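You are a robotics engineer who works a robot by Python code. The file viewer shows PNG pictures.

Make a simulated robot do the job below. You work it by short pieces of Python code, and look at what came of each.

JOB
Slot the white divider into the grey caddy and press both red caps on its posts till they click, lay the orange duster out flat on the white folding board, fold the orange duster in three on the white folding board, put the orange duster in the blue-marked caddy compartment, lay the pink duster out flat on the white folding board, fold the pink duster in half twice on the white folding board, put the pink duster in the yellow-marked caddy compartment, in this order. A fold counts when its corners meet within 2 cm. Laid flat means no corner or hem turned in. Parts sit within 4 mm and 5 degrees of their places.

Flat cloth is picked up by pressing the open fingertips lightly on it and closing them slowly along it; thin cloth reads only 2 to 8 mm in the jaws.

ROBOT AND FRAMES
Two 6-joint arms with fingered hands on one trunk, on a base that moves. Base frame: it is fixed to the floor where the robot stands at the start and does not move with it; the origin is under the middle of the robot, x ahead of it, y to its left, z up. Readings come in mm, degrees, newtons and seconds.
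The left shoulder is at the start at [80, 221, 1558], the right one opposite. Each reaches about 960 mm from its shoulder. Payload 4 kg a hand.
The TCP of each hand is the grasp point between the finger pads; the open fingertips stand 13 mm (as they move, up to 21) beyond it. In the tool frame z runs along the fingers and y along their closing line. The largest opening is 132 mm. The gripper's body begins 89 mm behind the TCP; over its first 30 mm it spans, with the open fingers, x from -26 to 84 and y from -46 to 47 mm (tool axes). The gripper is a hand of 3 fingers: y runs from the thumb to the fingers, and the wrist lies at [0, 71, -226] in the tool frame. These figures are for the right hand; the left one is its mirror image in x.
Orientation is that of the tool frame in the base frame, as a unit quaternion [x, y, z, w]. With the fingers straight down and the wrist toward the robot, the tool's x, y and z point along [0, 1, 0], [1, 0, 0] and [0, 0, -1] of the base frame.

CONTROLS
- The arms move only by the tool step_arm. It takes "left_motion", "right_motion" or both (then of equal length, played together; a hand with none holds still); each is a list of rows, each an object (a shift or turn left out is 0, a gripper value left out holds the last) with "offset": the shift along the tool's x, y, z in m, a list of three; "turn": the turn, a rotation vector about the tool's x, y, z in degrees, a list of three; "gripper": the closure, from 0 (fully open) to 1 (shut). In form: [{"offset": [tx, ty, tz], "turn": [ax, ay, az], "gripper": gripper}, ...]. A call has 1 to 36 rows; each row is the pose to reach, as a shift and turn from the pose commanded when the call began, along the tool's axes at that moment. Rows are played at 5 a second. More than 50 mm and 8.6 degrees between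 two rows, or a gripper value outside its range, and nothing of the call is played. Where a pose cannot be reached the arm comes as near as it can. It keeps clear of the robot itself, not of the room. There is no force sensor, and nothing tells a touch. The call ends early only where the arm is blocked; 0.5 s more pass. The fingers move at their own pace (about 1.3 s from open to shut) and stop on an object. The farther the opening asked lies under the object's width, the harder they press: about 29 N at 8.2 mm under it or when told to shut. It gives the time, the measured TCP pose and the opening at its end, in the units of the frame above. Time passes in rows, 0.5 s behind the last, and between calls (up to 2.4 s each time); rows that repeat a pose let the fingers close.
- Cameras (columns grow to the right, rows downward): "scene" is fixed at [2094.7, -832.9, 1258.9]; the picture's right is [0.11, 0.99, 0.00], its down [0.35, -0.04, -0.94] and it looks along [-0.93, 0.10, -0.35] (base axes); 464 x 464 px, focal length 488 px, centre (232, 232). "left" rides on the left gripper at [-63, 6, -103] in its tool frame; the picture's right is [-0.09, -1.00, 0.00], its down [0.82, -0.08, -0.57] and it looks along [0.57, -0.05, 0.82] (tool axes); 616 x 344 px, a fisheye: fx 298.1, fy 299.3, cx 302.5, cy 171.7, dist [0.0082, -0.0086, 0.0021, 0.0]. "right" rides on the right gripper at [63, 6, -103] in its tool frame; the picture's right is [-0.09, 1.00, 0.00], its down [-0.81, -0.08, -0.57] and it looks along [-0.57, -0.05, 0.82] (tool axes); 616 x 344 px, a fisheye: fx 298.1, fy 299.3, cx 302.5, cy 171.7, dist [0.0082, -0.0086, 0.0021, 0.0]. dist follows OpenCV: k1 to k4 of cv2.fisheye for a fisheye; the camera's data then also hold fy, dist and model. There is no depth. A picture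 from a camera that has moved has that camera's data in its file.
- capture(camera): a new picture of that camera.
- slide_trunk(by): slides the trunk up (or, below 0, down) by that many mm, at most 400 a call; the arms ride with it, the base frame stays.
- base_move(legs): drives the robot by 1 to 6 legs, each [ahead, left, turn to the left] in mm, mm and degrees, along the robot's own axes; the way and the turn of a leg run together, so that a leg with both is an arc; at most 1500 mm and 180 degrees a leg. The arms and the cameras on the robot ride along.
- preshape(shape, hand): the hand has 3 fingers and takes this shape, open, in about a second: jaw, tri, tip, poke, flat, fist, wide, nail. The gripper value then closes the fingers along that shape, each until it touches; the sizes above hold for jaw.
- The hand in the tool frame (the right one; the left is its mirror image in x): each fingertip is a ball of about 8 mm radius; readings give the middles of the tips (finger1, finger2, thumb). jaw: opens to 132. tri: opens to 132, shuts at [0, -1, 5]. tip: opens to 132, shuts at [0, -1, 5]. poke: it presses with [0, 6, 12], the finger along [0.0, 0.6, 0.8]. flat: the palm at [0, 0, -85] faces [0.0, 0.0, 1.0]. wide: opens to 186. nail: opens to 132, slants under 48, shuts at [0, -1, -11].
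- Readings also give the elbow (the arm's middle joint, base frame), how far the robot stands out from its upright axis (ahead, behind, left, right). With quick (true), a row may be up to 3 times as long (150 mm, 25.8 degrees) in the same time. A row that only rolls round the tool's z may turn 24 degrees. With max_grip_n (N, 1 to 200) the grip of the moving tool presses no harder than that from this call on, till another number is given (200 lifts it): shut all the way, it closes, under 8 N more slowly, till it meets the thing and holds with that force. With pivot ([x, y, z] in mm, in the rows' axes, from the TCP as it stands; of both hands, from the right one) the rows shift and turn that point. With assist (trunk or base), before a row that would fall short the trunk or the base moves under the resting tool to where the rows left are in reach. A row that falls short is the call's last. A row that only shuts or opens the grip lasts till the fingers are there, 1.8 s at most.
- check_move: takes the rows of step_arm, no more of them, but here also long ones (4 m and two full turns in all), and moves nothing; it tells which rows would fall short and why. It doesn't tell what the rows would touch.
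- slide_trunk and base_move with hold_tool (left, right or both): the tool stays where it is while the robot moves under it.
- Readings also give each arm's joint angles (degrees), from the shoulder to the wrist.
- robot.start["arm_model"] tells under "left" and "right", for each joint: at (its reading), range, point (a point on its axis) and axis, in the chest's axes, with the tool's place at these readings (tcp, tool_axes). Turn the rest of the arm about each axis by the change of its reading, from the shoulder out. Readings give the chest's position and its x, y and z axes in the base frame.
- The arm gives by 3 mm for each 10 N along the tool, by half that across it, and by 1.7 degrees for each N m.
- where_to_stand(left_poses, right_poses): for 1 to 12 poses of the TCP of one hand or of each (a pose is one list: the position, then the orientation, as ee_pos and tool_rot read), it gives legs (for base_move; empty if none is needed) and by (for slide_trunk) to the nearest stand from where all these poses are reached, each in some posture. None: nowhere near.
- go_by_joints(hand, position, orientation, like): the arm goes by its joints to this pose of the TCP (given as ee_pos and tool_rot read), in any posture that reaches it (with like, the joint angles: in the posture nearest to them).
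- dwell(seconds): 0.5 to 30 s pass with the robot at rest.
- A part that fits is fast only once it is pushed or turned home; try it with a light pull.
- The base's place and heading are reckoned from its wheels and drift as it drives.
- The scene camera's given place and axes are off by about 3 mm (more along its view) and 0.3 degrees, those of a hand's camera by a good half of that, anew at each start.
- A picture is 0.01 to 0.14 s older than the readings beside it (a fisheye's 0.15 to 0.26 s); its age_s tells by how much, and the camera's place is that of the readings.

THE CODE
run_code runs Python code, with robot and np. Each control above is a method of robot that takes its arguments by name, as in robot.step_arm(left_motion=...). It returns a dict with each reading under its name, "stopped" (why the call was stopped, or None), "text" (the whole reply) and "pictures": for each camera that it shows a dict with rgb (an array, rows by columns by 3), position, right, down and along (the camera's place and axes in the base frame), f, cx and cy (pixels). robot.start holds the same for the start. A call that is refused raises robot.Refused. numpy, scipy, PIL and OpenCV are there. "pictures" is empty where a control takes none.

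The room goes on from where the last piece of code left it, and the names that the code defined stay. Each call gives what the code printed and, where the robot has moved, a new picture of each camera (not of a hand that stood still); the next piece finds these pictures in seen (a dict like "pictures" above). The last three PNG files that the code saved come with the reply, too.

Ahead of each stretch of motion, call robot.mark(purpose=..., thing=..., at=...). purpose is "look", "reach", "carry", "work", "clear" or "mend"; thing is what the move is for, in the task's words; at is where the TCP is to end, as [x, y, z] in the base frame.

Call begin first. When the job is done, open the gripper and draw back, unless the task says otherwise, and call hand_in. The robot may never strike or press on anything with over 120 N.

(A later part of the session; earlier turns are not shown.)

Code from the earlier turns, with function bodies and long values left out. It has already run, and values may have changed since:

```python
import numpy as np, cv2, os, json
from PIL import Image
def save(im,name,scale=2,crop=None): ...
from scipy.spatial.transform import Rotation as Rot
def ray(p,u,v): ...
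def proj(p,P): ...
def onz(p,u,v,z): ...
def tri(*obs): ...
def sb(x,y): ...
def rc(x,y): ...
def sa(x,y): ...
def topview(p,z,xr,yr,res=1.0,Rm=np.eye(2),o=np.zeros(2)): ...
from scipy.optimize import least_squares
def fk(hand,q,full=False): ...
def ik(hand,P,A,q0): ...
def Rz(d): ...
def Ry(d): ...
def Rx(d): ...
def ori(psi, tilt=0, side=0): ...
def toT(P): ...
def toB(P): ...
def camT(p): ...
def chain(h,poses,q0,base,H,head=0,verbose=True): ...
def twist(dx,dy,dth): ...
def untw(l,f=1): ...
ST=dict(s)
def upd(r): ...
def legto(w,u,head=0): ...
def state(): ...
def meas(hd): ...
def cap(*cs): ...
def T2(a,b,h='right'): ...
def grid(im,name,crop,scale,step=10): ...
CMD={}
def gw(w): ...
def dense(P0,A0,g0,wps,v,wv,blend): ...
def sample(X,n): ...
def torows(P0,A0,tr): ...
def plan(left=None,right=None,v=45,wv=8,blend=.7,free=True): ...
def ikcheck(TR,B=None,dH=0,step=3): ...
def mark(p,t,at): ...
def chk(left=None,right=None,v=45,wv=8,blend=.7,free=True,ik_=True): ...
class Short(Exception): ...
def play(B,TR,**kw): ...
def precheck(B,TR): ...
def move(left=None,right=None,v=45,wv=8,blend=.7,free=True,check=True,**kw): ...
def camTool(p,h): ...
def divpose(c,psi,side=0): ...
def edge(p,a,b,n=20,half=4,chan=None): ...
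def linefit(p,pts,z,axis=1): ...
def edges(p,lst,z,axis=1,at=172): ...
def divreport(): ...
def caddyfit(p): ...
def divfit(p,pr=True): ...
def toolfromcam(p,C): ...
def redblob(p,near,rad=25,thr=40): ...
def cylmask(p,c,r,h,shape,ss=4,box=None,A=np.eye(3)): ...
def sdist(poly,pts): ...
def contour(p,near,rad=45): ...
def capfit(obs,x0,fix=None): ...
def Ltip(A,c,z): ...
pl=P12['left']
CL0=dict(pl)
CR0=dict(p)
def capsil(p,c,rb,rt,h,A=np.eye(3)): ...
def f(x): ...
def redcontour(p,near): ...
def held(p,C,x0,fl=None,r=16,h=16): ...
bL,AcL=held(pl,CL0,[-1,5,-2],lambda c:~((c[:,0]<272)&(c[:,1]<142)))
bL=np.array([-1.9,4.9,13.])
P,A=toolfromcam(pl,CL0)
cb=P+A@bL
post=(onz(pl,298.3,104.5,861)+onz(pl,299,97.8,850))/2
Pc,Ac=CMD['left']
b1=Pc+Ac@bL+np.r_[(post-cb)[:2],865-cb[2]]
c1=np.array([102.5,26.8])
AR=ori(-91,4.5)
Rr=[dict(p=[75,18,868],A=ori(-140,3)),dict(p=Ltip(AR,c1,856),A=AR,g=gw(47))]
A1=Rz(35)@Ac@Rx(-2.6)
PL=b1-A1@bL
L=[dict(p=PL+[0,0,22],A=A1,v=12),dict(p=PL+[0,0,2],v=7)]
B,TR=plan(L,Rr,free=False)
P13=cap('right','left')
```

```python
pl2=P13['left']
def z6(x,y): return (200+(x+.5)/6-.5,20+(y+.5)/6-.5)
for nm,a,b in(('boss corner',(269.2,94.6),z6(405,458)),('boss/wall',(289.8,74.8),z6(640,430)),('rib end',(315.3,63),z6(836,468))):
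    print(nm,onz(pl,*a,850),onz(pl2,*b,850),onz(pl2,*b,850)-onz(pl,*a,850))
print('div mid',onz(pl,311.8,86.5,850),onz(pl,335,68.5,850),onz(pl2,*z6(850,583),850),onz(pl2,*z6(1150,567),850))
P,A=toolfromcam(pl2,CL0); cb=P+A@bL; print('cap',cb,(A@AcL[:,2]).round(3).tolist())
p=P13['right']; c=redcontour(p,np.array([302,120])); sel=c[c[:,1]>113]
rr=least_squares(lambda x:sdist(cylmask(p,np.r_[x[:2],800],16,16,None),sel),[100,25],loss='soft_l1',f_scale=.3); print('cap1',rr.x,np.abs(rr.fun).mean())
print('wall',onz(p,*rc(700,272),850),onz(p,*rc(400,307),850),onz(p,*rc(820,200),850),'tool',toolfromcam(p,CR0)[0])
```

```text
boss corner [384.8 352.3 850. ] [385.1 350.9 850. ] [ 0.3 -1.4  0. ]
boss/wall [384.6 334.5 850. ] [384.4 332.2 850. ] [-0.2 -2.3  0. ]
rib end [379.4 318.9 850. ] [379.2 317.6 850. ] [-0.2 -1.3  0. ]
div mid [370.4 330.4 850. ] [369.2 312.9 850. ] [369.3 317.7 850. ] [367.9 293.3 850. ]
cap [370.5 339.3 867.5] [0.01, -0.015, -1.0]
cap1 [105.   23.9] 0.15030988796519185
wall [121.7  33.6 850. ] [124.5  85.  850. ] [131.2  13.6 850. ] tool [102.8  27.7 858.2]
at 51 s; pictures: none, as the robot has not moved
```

```python
Pc,Ac=CMD['left']
L=[dict(p=Pc+[0,0,-13],n=7)]
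AR=ori(-95,4.5); Pr,_=CMD['right']
Rr=[dict(p=[100,29,845],A=AR,v=10),dict(p=[100,29,815.5],v=8)]
mark('work','red caps',Pc+[0,0,-18])
r=move(L,Rr,free=False,blend=.4)
P14=cap('right','left'); state(); print(ST['left_fingertips'],ST['right_fingertips'])
held(P14['left'],CL0,[-1,5,-2],lambda c:~((c[:,0]<272)&(c[:,1]<142)))
save(P14['right']['rgb'],'b.png',2.5)
```

```text
left at [369.3 334.9 866.4] err [0.2 0.3 0.7] rot [-0.5  0.2 -0.4] w 26.4 H 1558.1 t 53.0
  right at [101.6  28.4 817.3] err [ 1.6 -0.6  1.8] rot [ 0.5 -0.1  0.4] w 46.7 H 1558.1 t 53.0
t 53.0 base [-113.3  521.2] -0.5 H 1558.1
left [369.3 334.9 866.4] y [0.26, 0.96, 0.07] z [0.017, 0.068, -0.997] psi 74.6 w 26.4 [-39.9, 36.4, 0.0, 27.9, 40.4, -54.9, 94.0]
right [101.6  28.4 817.3] y [-0.08, -0.99, 0.07] z [-0.005, -0.069, -0.998] psi -94.6 w 46.7 [67.3, -0.5, 0.0, 73.6, 16.1, -105.4, 26.6]
[[-12.3, 19.5, 4.2], [12.6, 18.9, 3.6], [-0.7, -18.4, 1.7]] [[11.8, 30.7, 5.4], [-12.3, 30.7, 5.5], [0.4, -33.2, 3.6]]
top [-3.3  5.5 -6.3] tilt [ 2.9 -2. ] bottom [-3.8  4.7  9.6] res 0.38
at 53 s; pictures: scene, right, left, a.png, b.png
```

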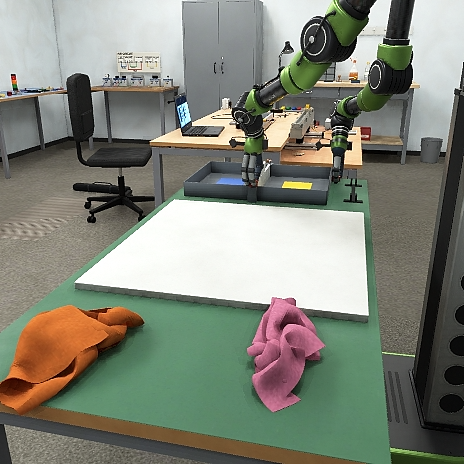

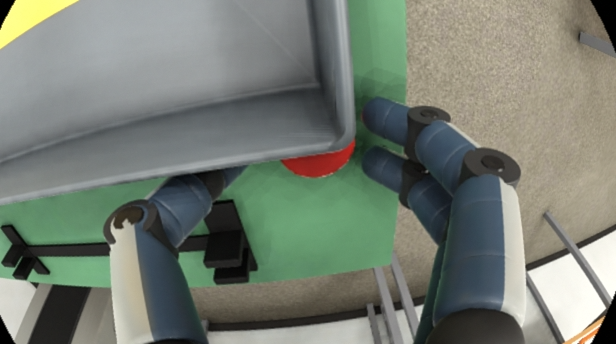

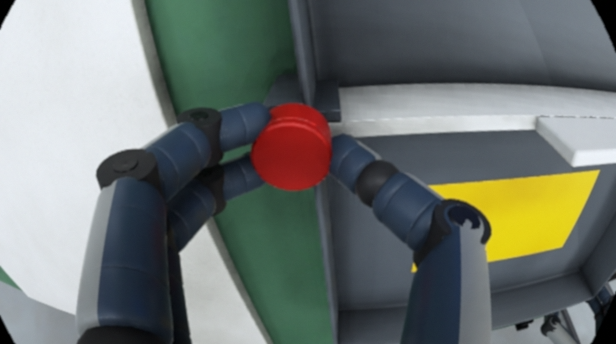

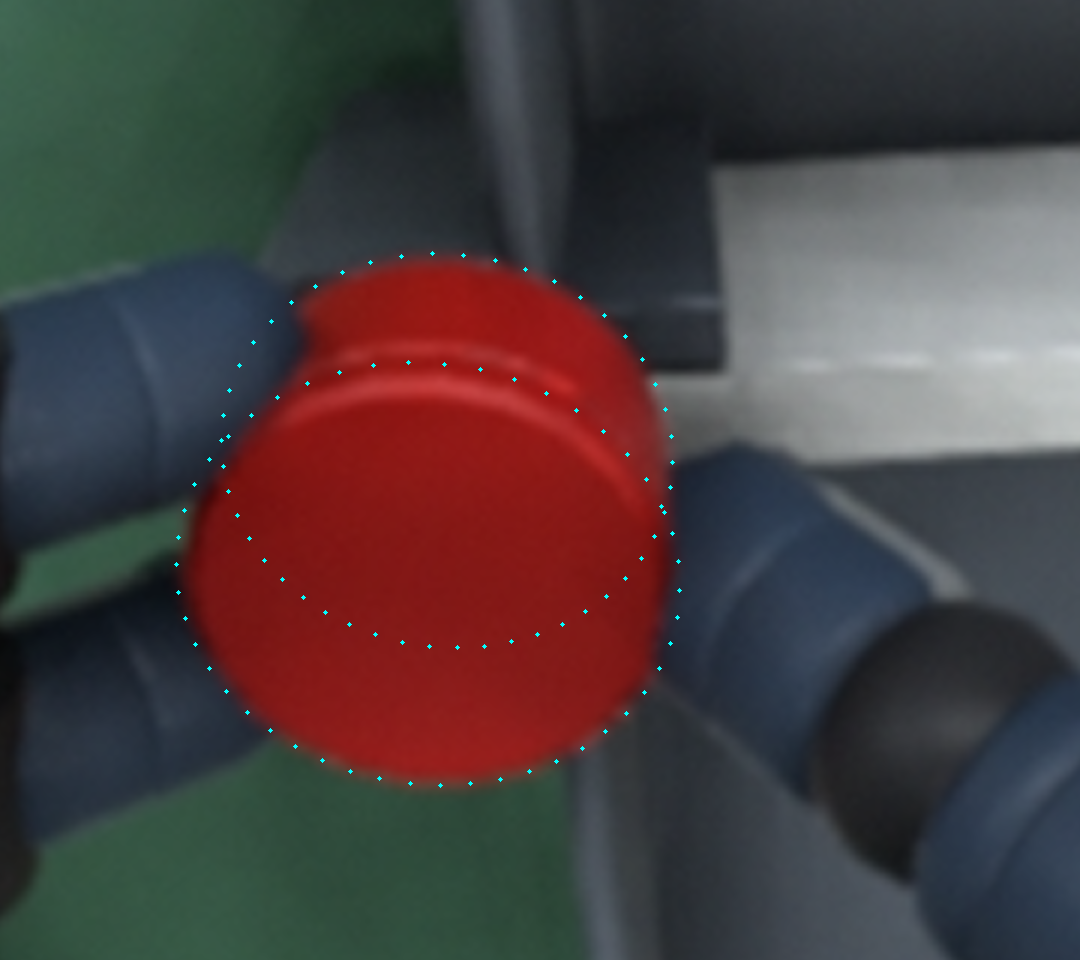

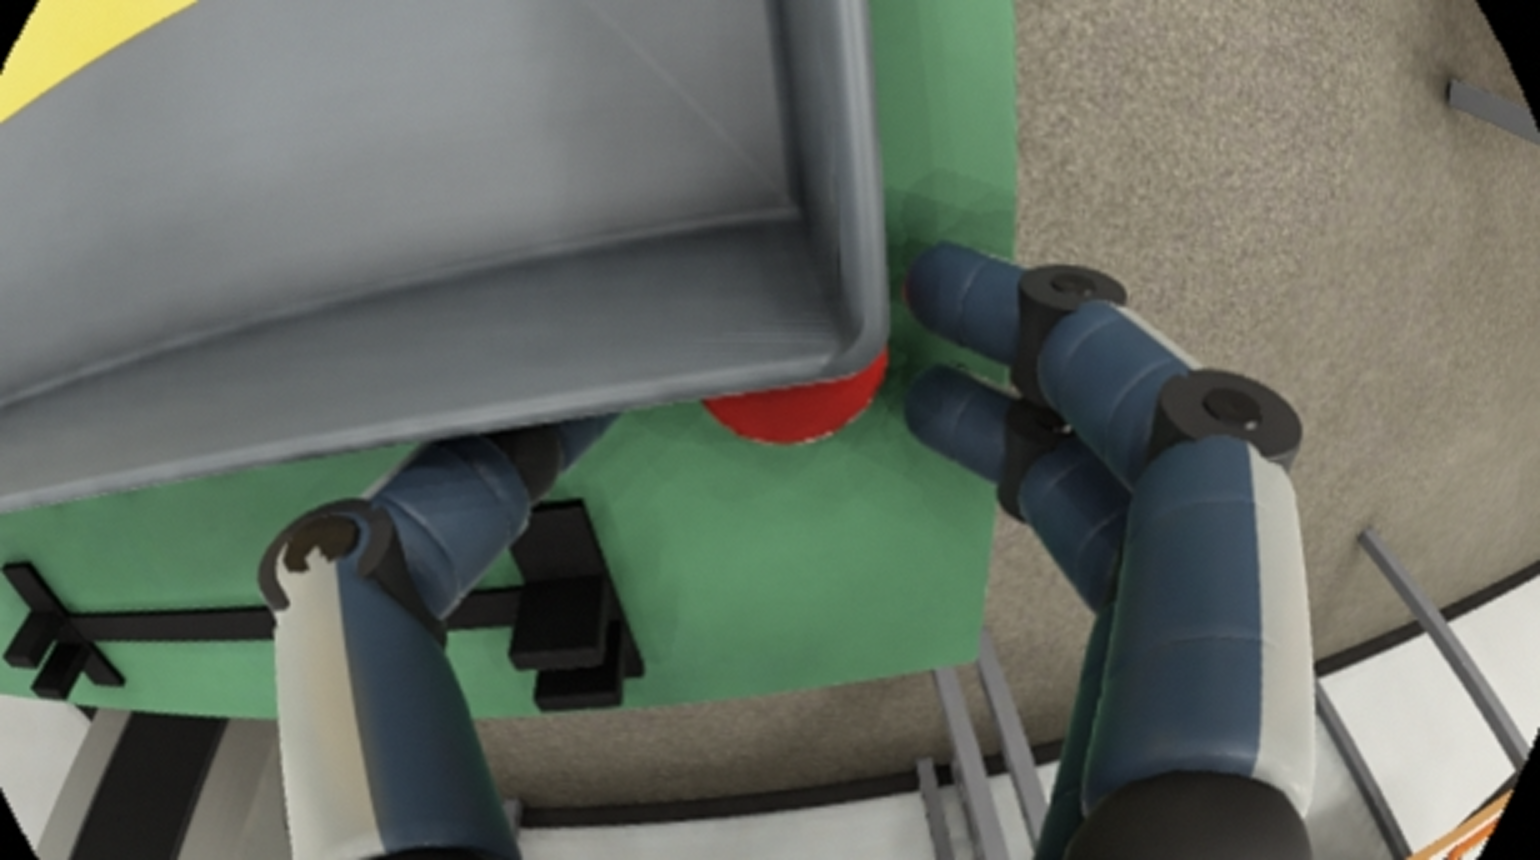

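```python
Pc,Ac=CMD['left']; zL0=Pc[2]
L=[dict(p=Pc+[0,0,-12],n=6),dict(n=2)]
Rr=[dict(g=gw(30),gv=.04),dict(g=gw(17),gv=.05),dict(n=2)]
r=move(L,Rr,free=False,blend=0)
P15=cap('right','left'); state(); print(ST['left_fingertips'],ST['right_fingertips'])
held(P15['left'],CL0,[-1,5,-2],lambda c:~((c[:,0]<272)&(c[:,1]<142)))
print(toolfromcam(P14['left'],CL0)[0],toolfromcam(P15['left'],CL0)[0])
```

```text
left at [369.4 332.2 861.3] err [ 0.3 -2.4  7.6] rot [ 0.1 -0.   0. ] w 29.0 H 1559.3 t 55.6
  right at [101.6  29.  814.6] err [ 1.6  0.  -0.9] rot [0.1 0.1 0.3] w 28.7 H 1559.3 t 55.6
t 55.6 base [-113.3  521.2] -0.5 H 1559.3
left [369.4 332.2 861.3] y [0.26, 0.96, 0.08] z [0.021, 0.079, -0.997] psi 75.0 w 29.0 [-40.2, 44.3, 0.0, 11.3, 44.6, -48.1, 87.4]
right [101.6  29.  814.6] y [-0.08, -0.99, 0.08] z [-0.009, -0.077, -0.997] psi -94.7 w 28.7 [66.9, -0.3, 0.0, 72.7, 16.0, -104.4, 26.9]
[[-12.3, 21.6, 3.8], [12.5, 21.8, 4.1], [-0.3, -15.4, 0.3]] [[11.5, 20.2, 3.9], [-12.5, 16.9, 3.1], [-0.2, -18.0, 0.8]]
top [-3.1  8.4 -7.7] tilt [ 3.7 -0.2] bottom [-3.2  7.3  8.2] res 0.47
[367.8 333.1 866.6] [367.4 330.9 862. ]
at 56 s; pictures: scene, right, left, a.png
```

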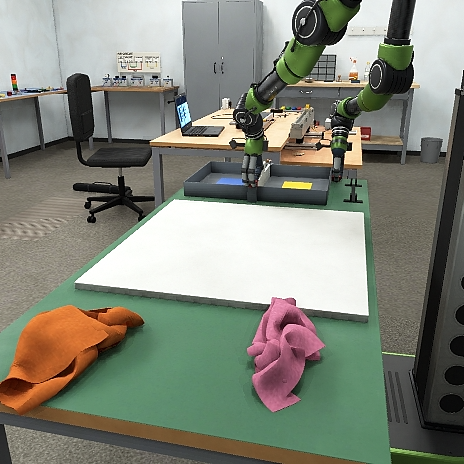

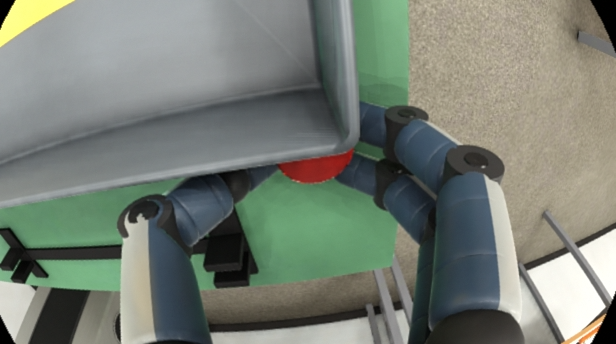

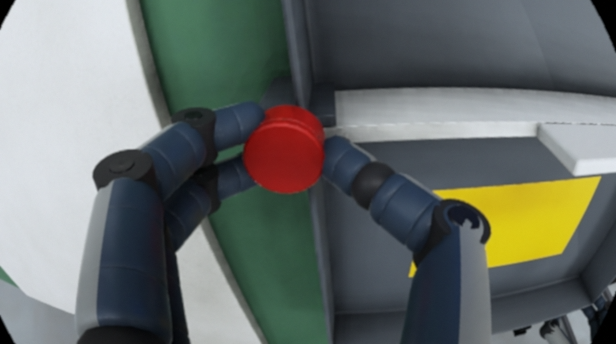

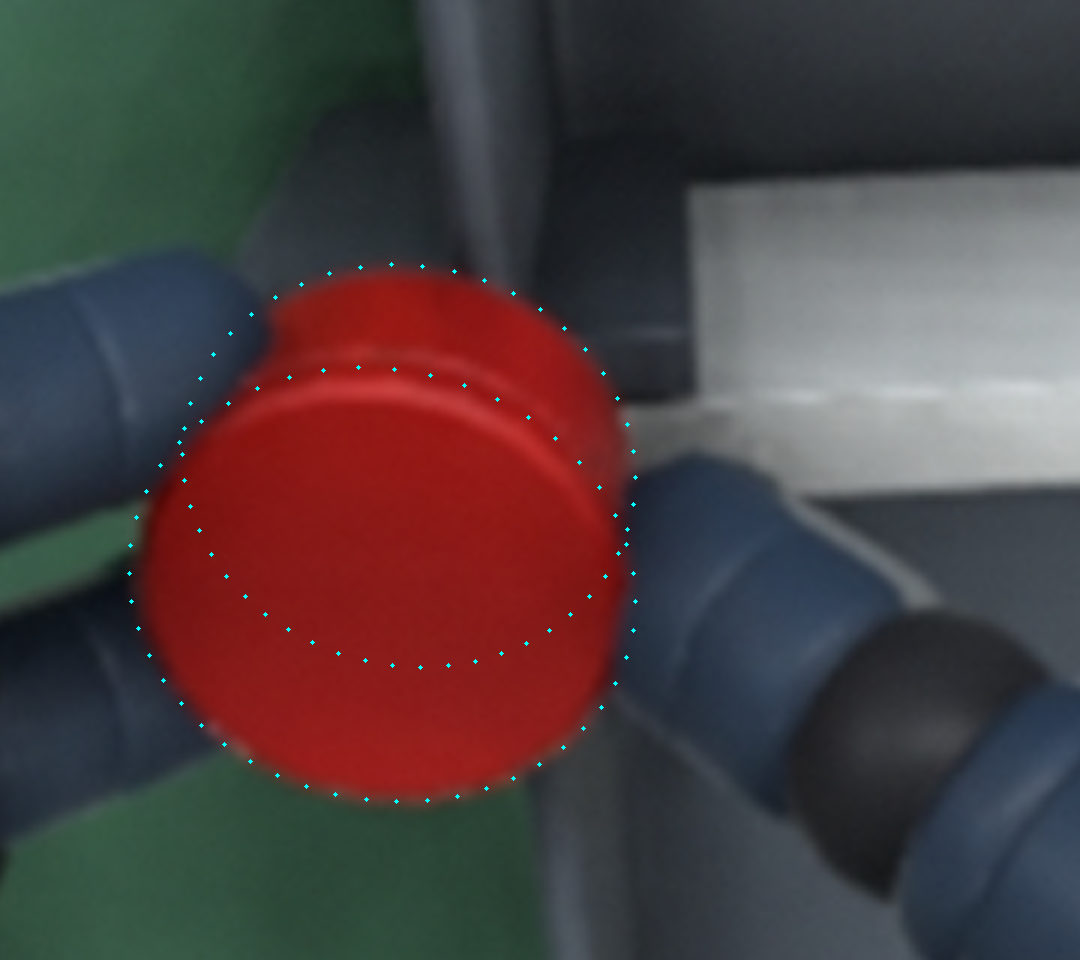

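```python
Pc,Ac=CMD['left']
L=[dict(p=[Pc[0],Pc[1],zL0+1],n=5),dict(n=14)]
Pr,Ar=CMD['right']
Rr=[dict(p=Pr+[-2,0,25],v=10),dict(p=Pr+[-2,0,60],v=25),dict(p=[220,15,915],A=ori(-120,4.5),v=35),dict(p=[352.5,3,916],A=ori(-150,4.5),v=30)]
mark('carry','red caps',[353,3,863])
r=move(L,Rr,free=False,blend=.5)
P16=cap('right','left'); state(); print(ST['left_fingertips'],ST['right_fingertips'])
held(P16['left'],CL0,[-1,5,-2],lambda c:~((c[:,0]<272)&(c[:,1]<142)))
print(toolfromcam(P16['left'],CL0)[0])
save(P16['right']['rgb'],'b.png',6,(220,40,420,220))
```

```text
left at [370.4 333.8 865.2] err [ 1.3 -0.8 -1.5] rot [ 0.1 -0.   0. ] w 26.9 H 1558.5 t 61.0
  right at [351.7   2.5 915.2] err [-0.8 -0.5 -0.8] rot [ 0.3 -0.2 -0. ] w 28.1 H 1558.5 t 61.0
t 61.0 base [-113.3  521.2] -0.5 H 1558.5
left [370.4 333.8 865.2] y [0.26, 0.96, 0.08] z [0.021, 0.079, -0.997] psi 75.0 w 26.9 [-40.2, 35.6, 0.0, 29.7, 39.4, -55.1, 95.5]
right [351.7   2.5 915.2] y [-0.86, -0.5, 0.07] z [-0.064, -0.034, -0.997] psi -150.0 w 28.1 [43.0, 14.4, 0.0, 72.2, 35.1, -77.7, 101.6]
[[-11.9, 21.3, 4.9], [12.5, 20.1, 3.9], [0.5, -16.1, 2.3]] [[11.5, 20.2, 3.9], [-12.5, 16.9, 3.1], [-0.6, -18.4, 2.1]]
top [-3.5  7.  -6.2] tilt [ 4.7 -0. ] bottom [-3.5  5.7  9.7] res 0.48
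[367.6 334.7 864.7]
at 61 s; pictures: scene, right, left, a.png, b.png
```

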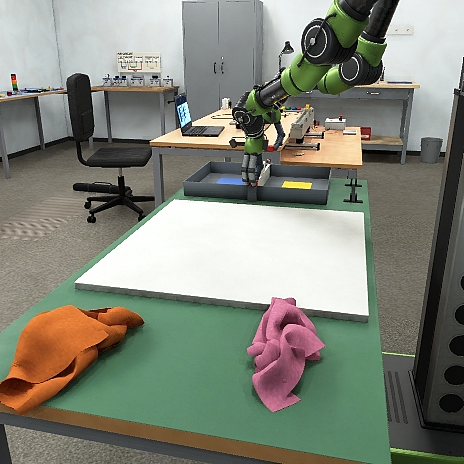

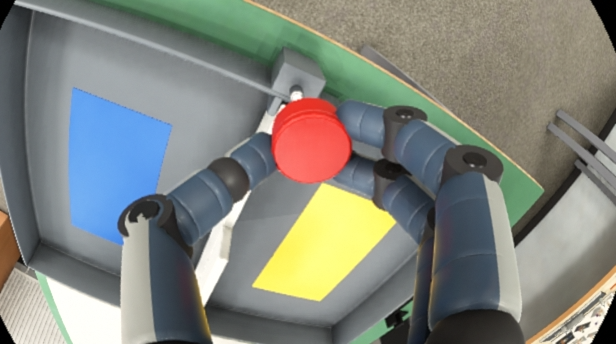

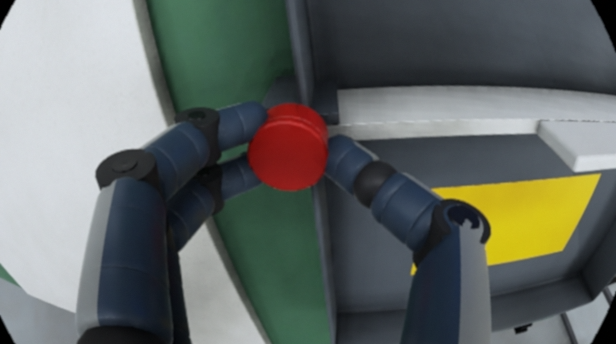

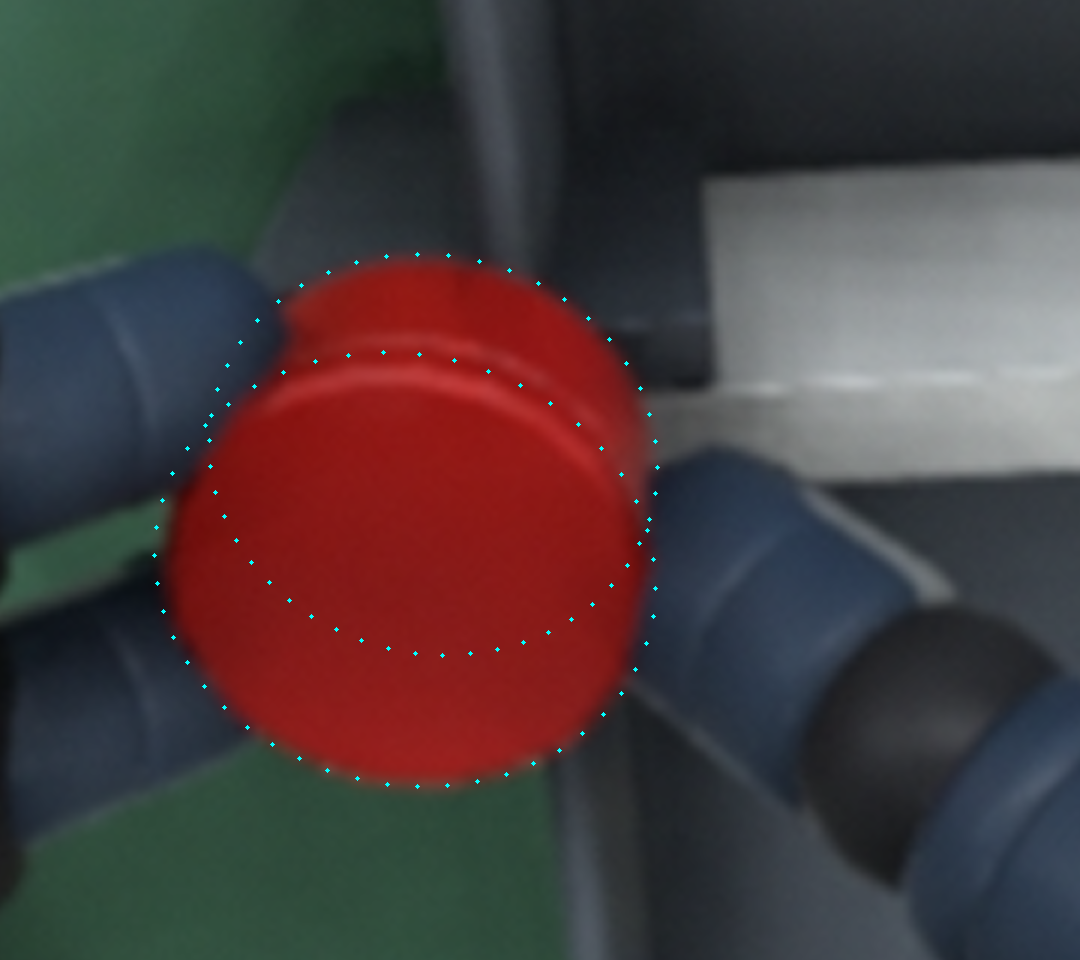

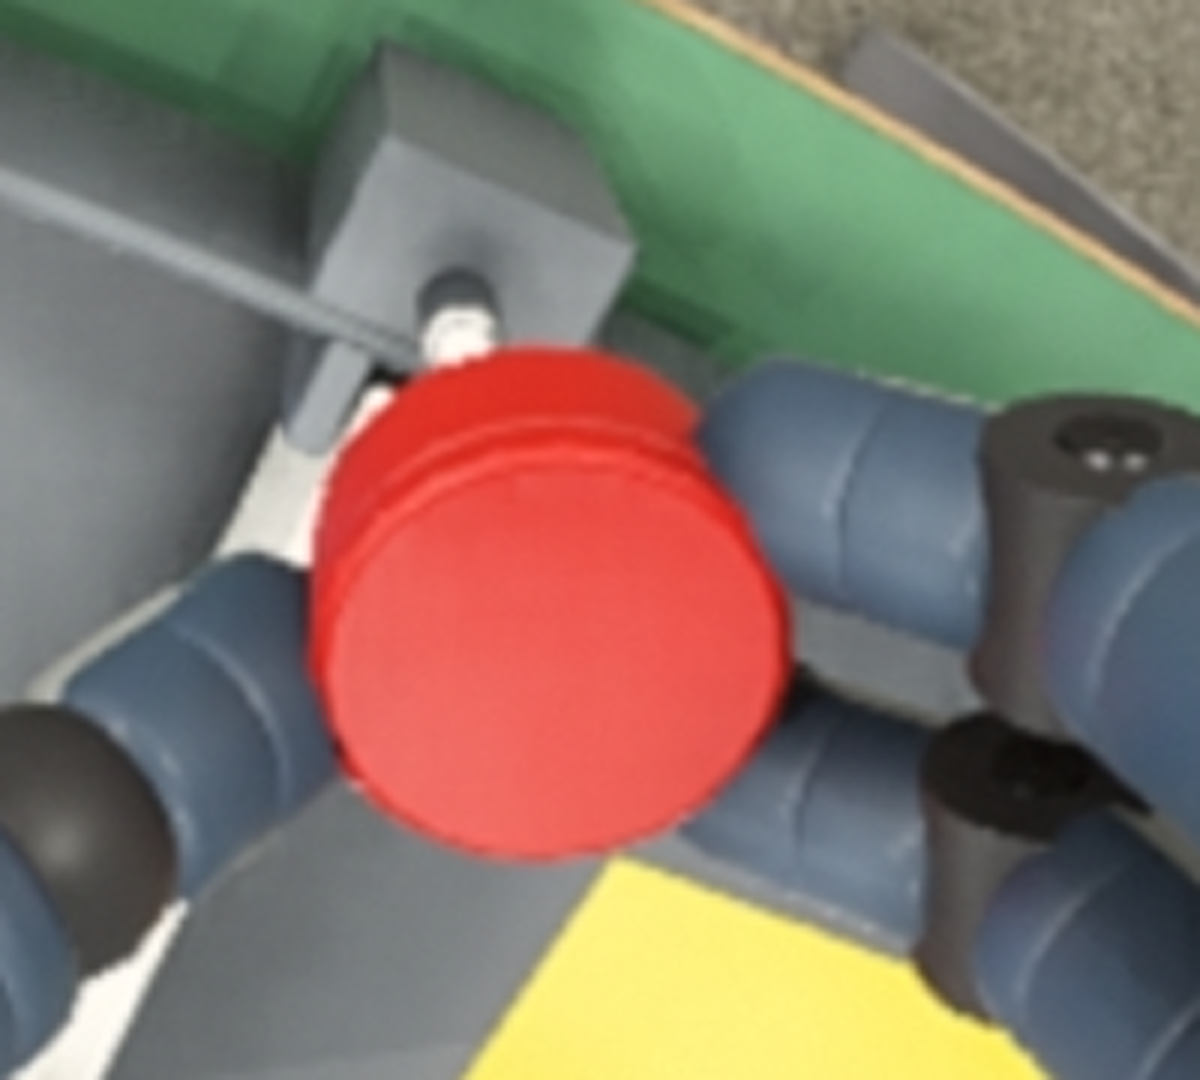

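```python
p=P16['right']
bR,AcR=held(p,CR0,[3,3,-2],lambda c:~((c[:,0]>333)&(c[:,1]<135)))
q=dict(CR0); 
for z in (-4,-2,0): print(z,onz(q,311.6,148.5,z),np.linalg.norm(onz(q,271.6,148.5,z)-onz(q,351.6,148.5,z)))
def z6r(x,y): return (220+(x+.5)/6-.5,40+(y+.5)/6-.5)
bR2=CR0['position']+(bR-CR0['position'])*(1+2.0/112); print(bR2)
P,A=toolfromcam(p,CR0); cb=P+A@bR2; print('cap',cb,(A@AcR[:,2]).round(3).tolist(),P)
print('post',onz(p,*z6r(460,342),861),onz(p,*z6r(457,305),850),'boss',onz(p,*z6r(390,137),850),onz(p,*z6r(636,246),850),onz(p,*z6r(312,292),850))
```

```text
top [ 4.8  4.6 -3.1] tilt [2.7 0.2] bottom [ 4.9  3.8 12.9] res 0.34
-4 [ 6.1  4.7 -4. ] 30.77316258041157
-2 [ 4.9  4.7 -2. ] 31.400427541476933
0 [3.8 4.6 0. ] 32.02769250254231
[ 3.8  3.8 14.9]
cap [351.3  -0.6 898.9] [-0.022, -0.01, -1.0] [353.6   5.1 913.5]
post [355.2  -1.1 861. ] [354.9  -1.  850. ] boss [367.5 -14.  850. ] [341.5 -13.5 850. ] [368.3   3.1 850. ]
at 61 s; pictures: a.png
```

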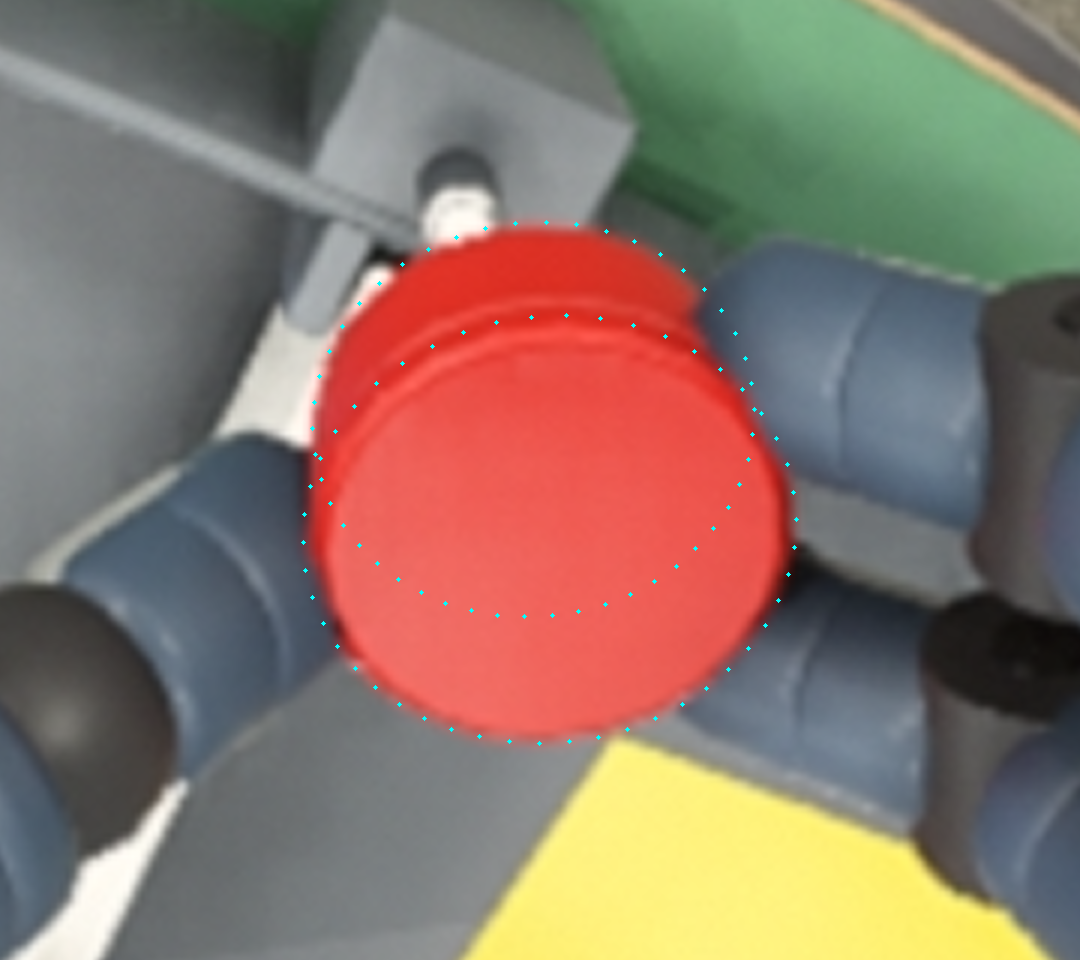

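```python
bR=bR2
Pc,Ac=CMD['right']; A1=Ac@Rx(1.2)
print((A1@AcR[:,2]).round(3).tolist())
b1=Pc+Ac@bR+np.array([3.7,-0.4,866-cb[2]]); PR=b1-A1@bR
Rr=[dict(p=PR+[0,0,15],A=A1,v=8),dict(p=PR,v=5),dict(n=5)]
Pl,Al=CMD['left']
L=[dict(g=gw(50),gv=.07),dict(p=Pl+[0,0,45],v=25),dict(p=[380,560,960],A=ori(90,4),g=gw(60))]
mark('carry','red cap',PR)
r=move(L,Rr,free=False,blend=.5)
P17=cap('right','left'); state()
save(P17['right']['rgb'],'b.png',6,(220,40,420,220))
```

```text
[-0.007, -0.008, -1.0]
  left at [380.8 559.8 959.9] err [ 0.8 -0.2 -0.1] rot [-0.1 -0.1 -0.3] w 59.2 H 1558.6 t 64.0
  right at [356.7   1.7 881.6] err [ 0.8 -0.8 -1.6] rot [-0.  -0.1 -0.1] w 28.1 H 1558.6 t 64.0
t 64.0 base [-113.3  521.2] -0.5 H 1558.6
left [380.8 559.8 959.9] y [0.0, 1.0, 0.07] z [0.002, 0.068, -0.998] psi 89.7 w 59.2 [-16.4, 7.2, 0.0, 89.2, 34.5, -85.3, 107.1]
right [356.7   1.7 881.6] y [-0.87, -0.5, 0.06] z [-0.048, -0.029, -0.998] psi -150.1 w 28.1 [43.1, 16.2, 0.0, 63.9, 37.2, -72.2, 97.1]
at 64 s; pictures: scene, right, left, b.png
```

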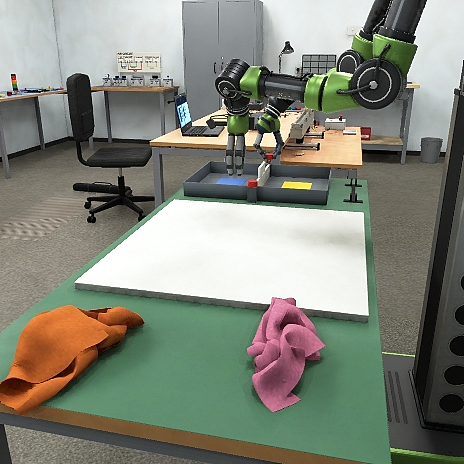

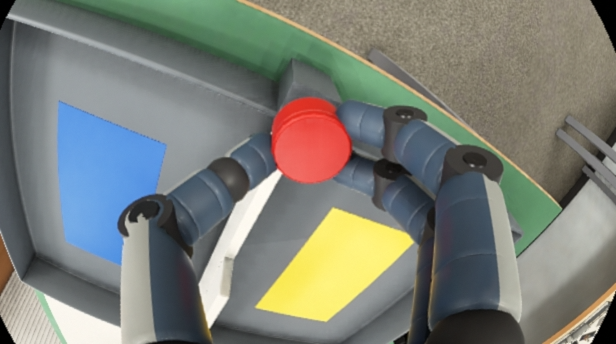

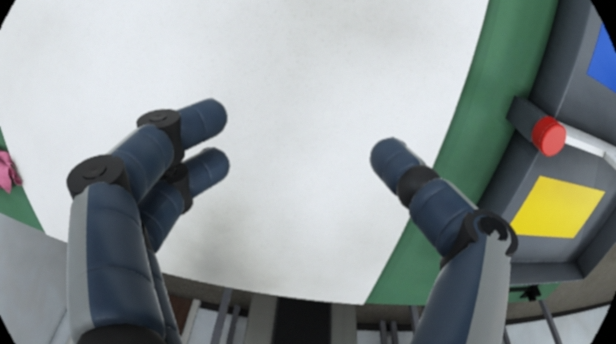

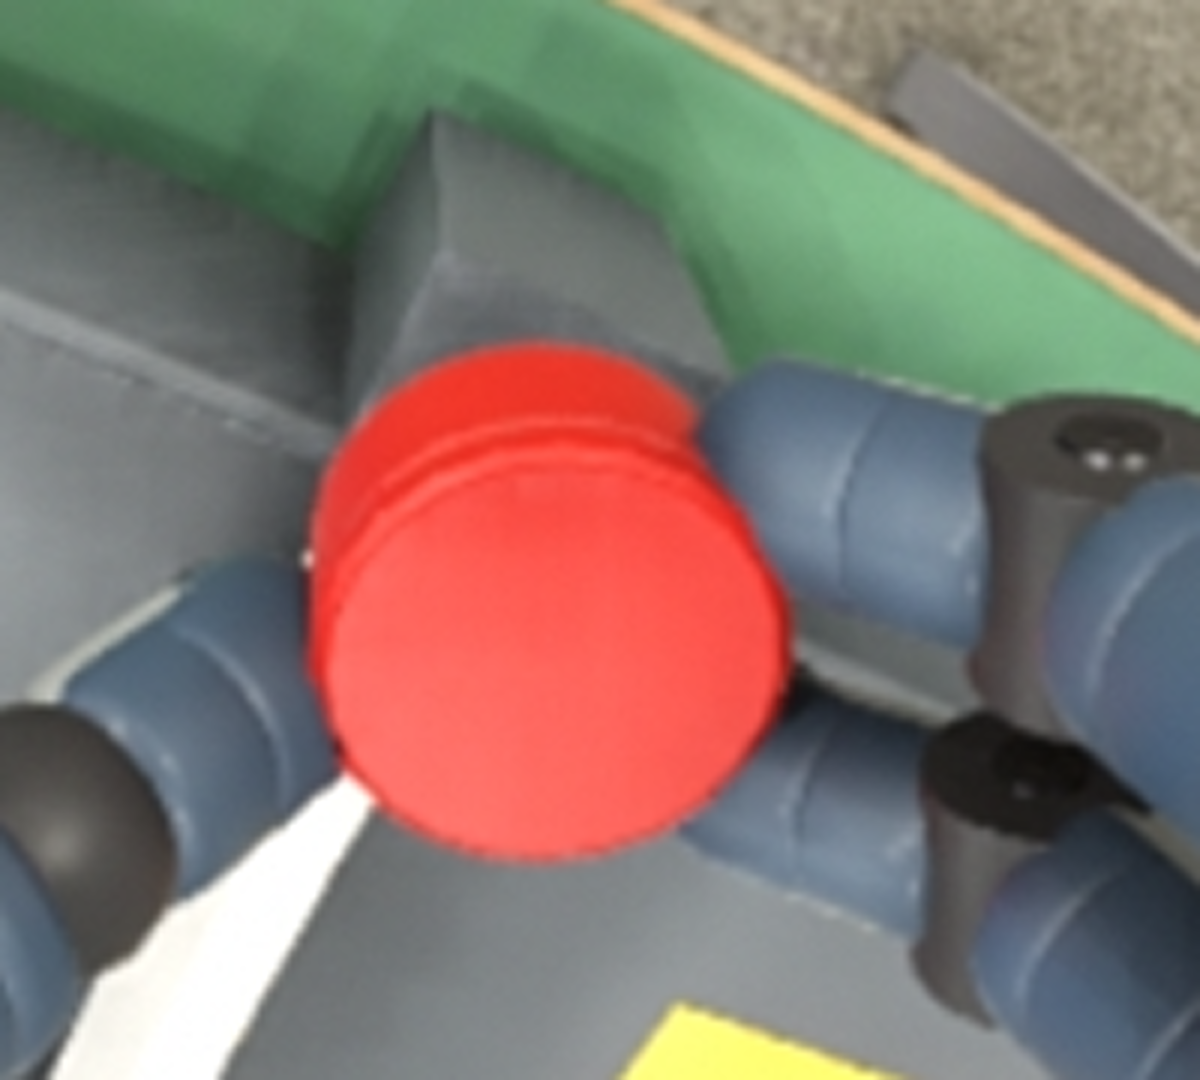

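```python
p2=P17['right']
print('boss',onz(p2,*z6r(441,253),850),onz(p2,*z6r(733,378),850),'| before',onz(p,*z6r(390,137),850),onz(p,*z6r(636,246),850))
print('boss foot',onz(p2,*z6r(433,110),800),onz(p,*z6r(381,42),800))
print('yellow',onz(p2,*z6r(680,1002),804),onz(p,*z6r(612,858),804))
P,A=toolfromcam(p2,CR0); cb=P+A@bR; print('cap',cb,P)
```

```text
boss [368.3 -14.6 850. ] [342.5 -14.5 850. ] | before [367.5 -14.  850. ] [341.5 -13.5 850. ]
boss foot [367.8 -14.7 800. ] [367.5 -13.5 800. ]
yellow [290.4  79.6 804. ] [289.9  82.1 804. ]
cap [355.3  -1.2 866.7] [357.4   4.4 881.4]
at 64 s; pictures: none, as the robot has not moved
```

```python
Pc,Ac=CMD['right']; Pc=Pc+[0.6,-0.6,0]
mark('work','red cap',Pc+[0,0,-17])
r=move(right=[dict(p=Pc+[0,0,-2],n=1.5),dict(p=Pc+[0,0,-13],n=5)],free=False,blend=.3)
P18=cap('right'); z18=toolfromcam(P18['right'],CR0)[0]; print(z18)
b18,_=held(P18['right'],CR0,[3,3,-2],lambda c:~((c[:,0]>333)&(c[:,1]<135)))
zR0=CMD['right'][0][2]
if z18[2]<871 and b18[2]>11.3:
    r=move(right=[dict(p=CMD['right'][0]+[0,0,-12],n=6),dict(n=2)],free=False,blend=0)
    P19=cap('right'); print(toolfromcam(P19['right'],CR0)[0])
    held(P19['right'],CR0,[3,3,-2],lambda c:~((c[:,0]>333)&(c[:,1]<135)))
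    save(P19['right']['rgb'],'c.png',6,(220,40,420,220))
save(P18['right']['rgb'],'b.png',6,(220,40,420,220))
```

```text
right at [357.3   0.9 867.9] err [ 0.7 -0.9 -2.3] rot [ 0.1  0.1 -0.1] w 27.9 H 1558.5 t 66.0
[356.4   4.5 869.1]
top [ 5.5  4.  -3.9] tilt [ 3.2 -1.5] bottom [ 5.1  3.1 12.1] res 0.33
  right at [357.    1.7 862.4] err [ 0.5 -0.2  4.2] rot [-0.1 -0.4 -0.1] w 27.9 H 1558.8 t 67.7
[356.2   4.9 862.6]
top [ 5.4  4.3 -4.6] tilt [ 3.9 -0.9] bottom [ 5.2  3.2 11.3] res 0.3
at 68 s; pictures: scene, right, a.png, c.png, b.png
```

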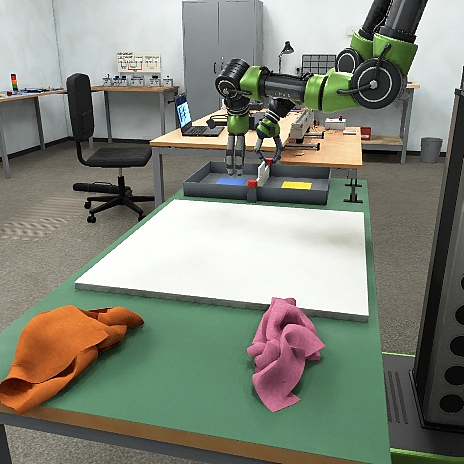

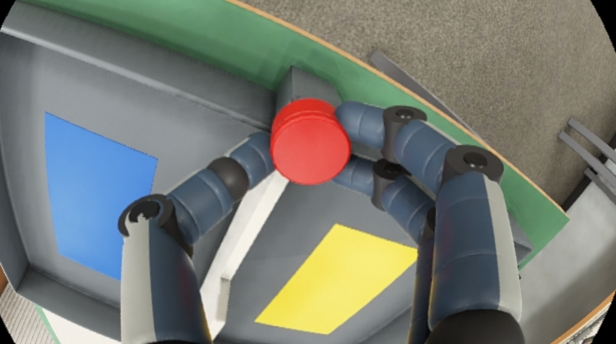

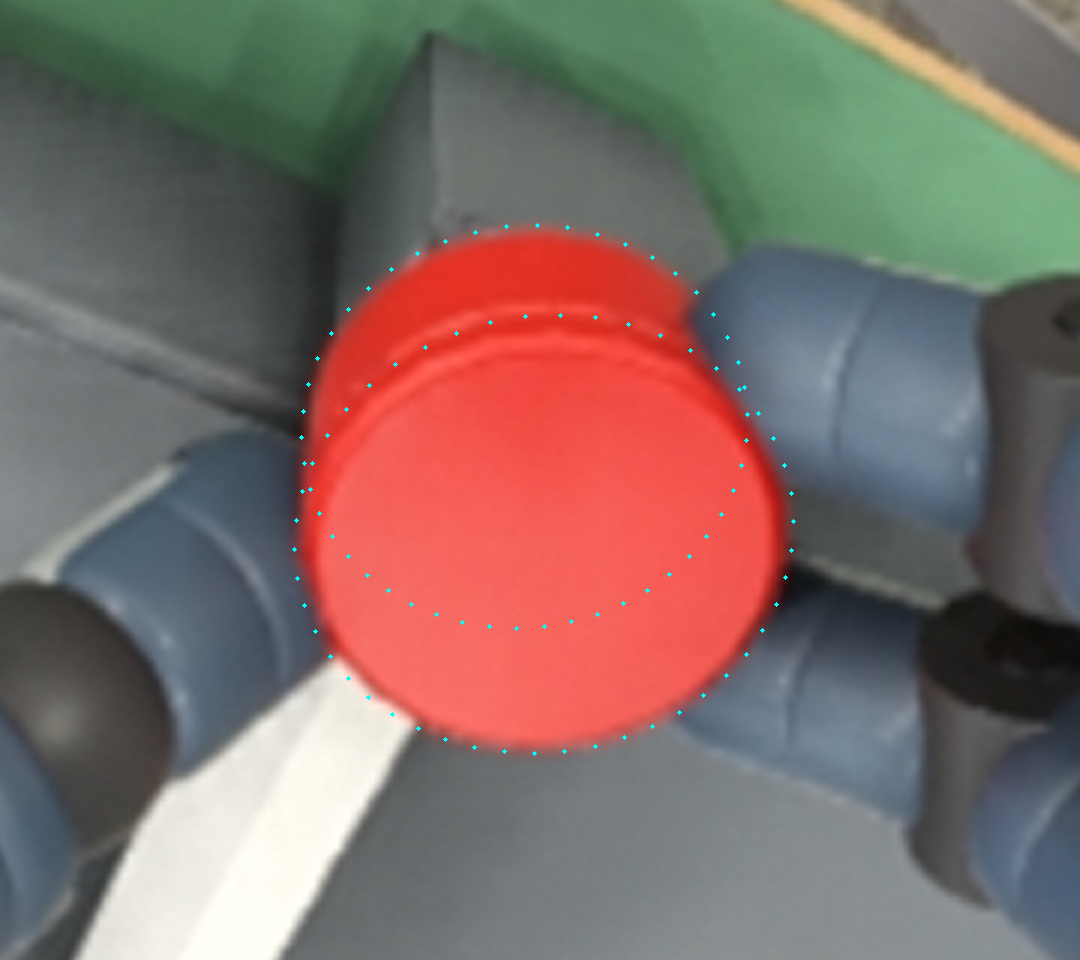

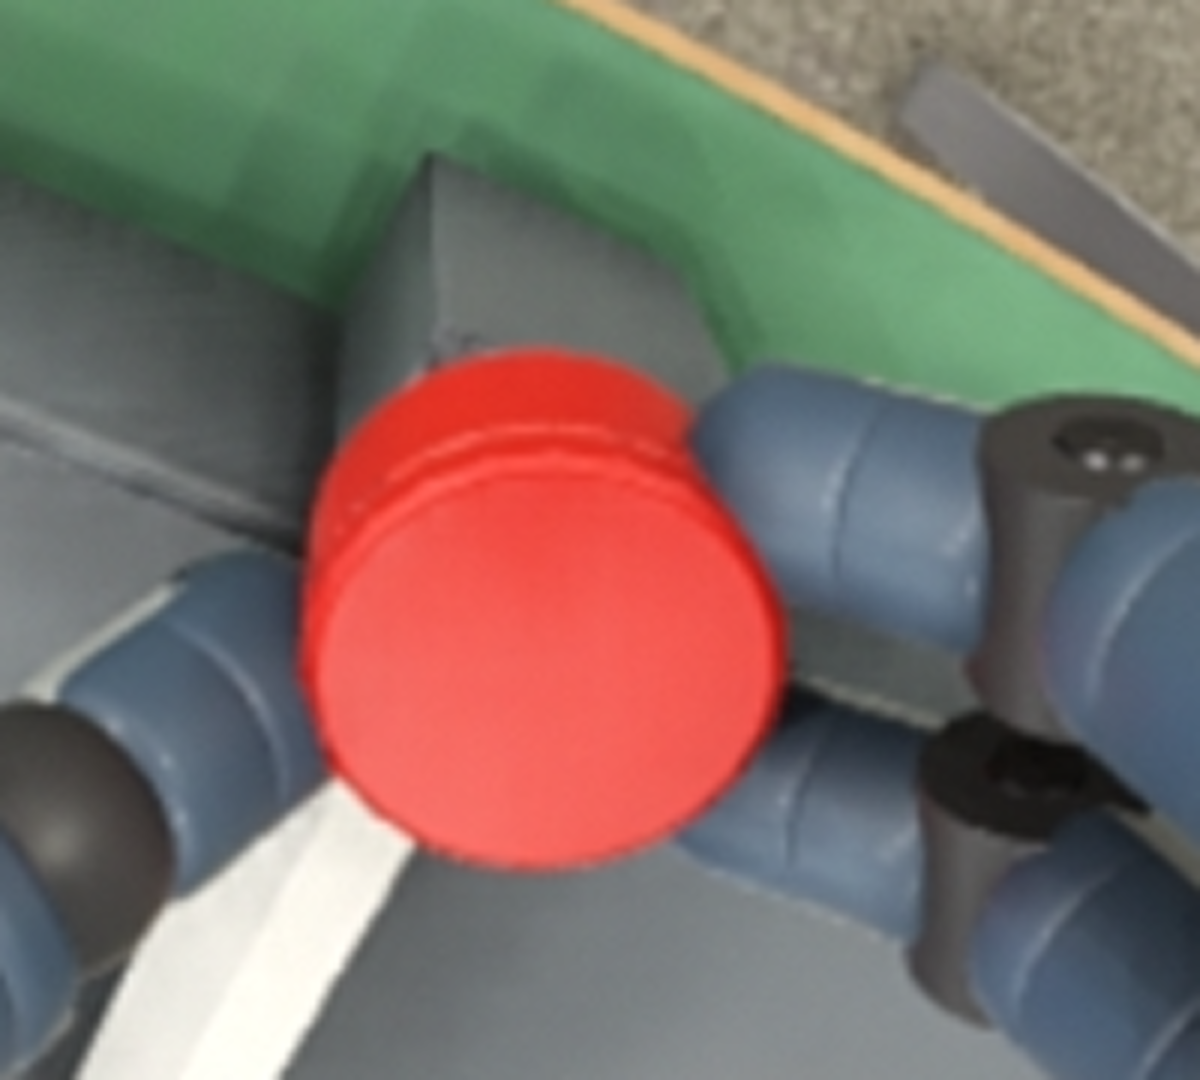

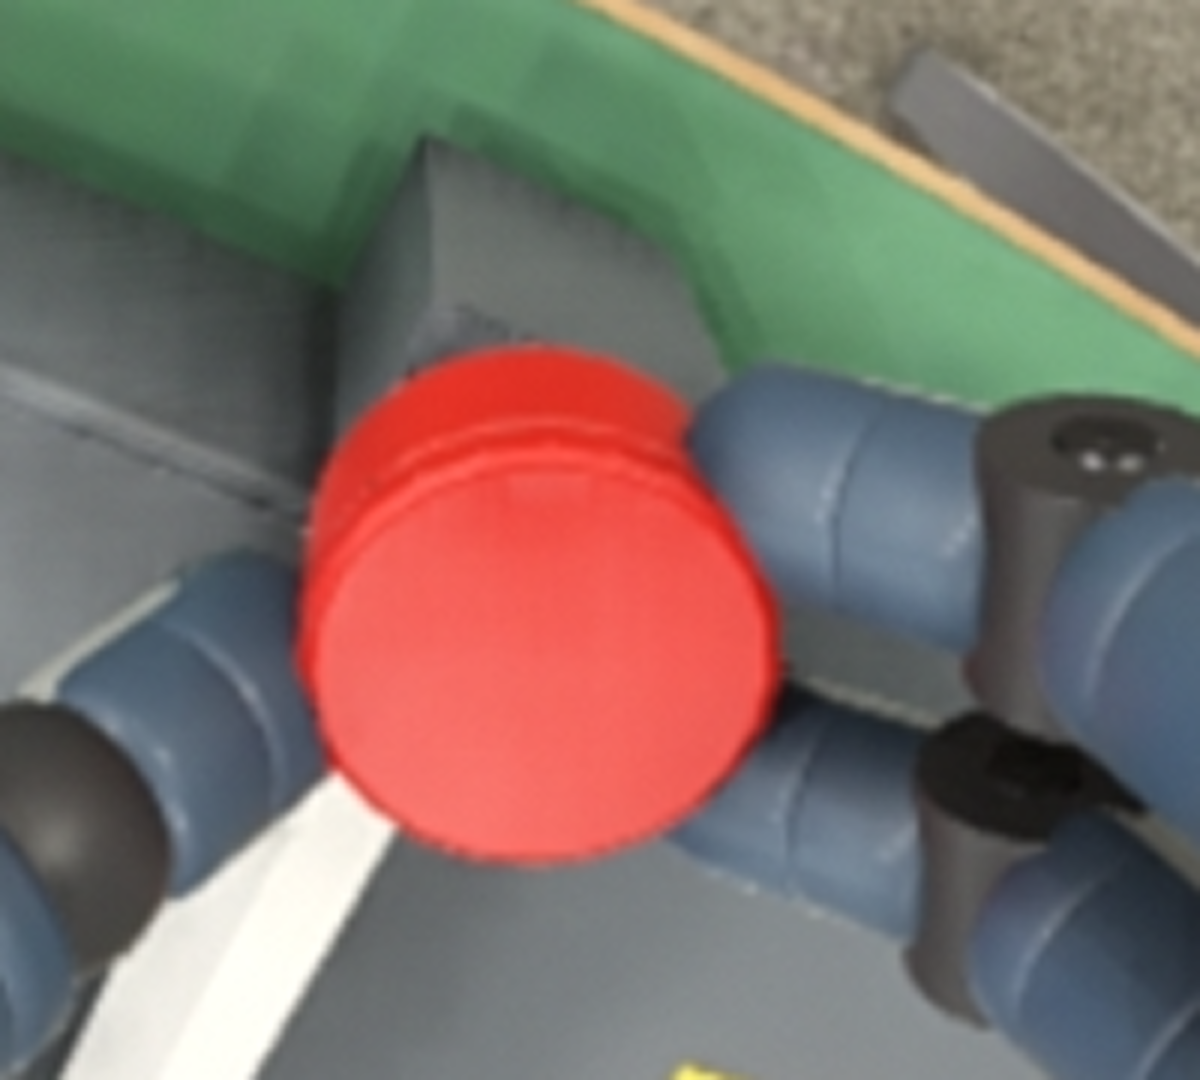

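```python
Pc,Ac=CMD['right']
r=move(right=[dict(p=[Pc[0],Pc[1],zR0-0.5],n=5),dict(n=1)],free=False,blend=0)
P20=cap('right'); print(toolfromcam(P20['right'],CR0)[0])
held(P20['right'],CR0,[3,3,-2],lambda c:~((c[:,0]>333)&(c[:,1]<135)))
save(P20['right']['rgb'],'b.png',6,(220,40,420,220))
```

```text
right at [356.8   2.  868.3] err [ 0.2  0.2 -1.4] rot [-0.1 -0.1 -0. ] w 27.6 H 1557.3 t 69.1
[356.8   5.  868.8]
top [ 5.8  4.  -3.9] tilt [ 4.  -2.5] bottom [ 5.1  2.9 12. ] res 0.3
at 69 s; pictures: scene, right, a.png, b.png
```

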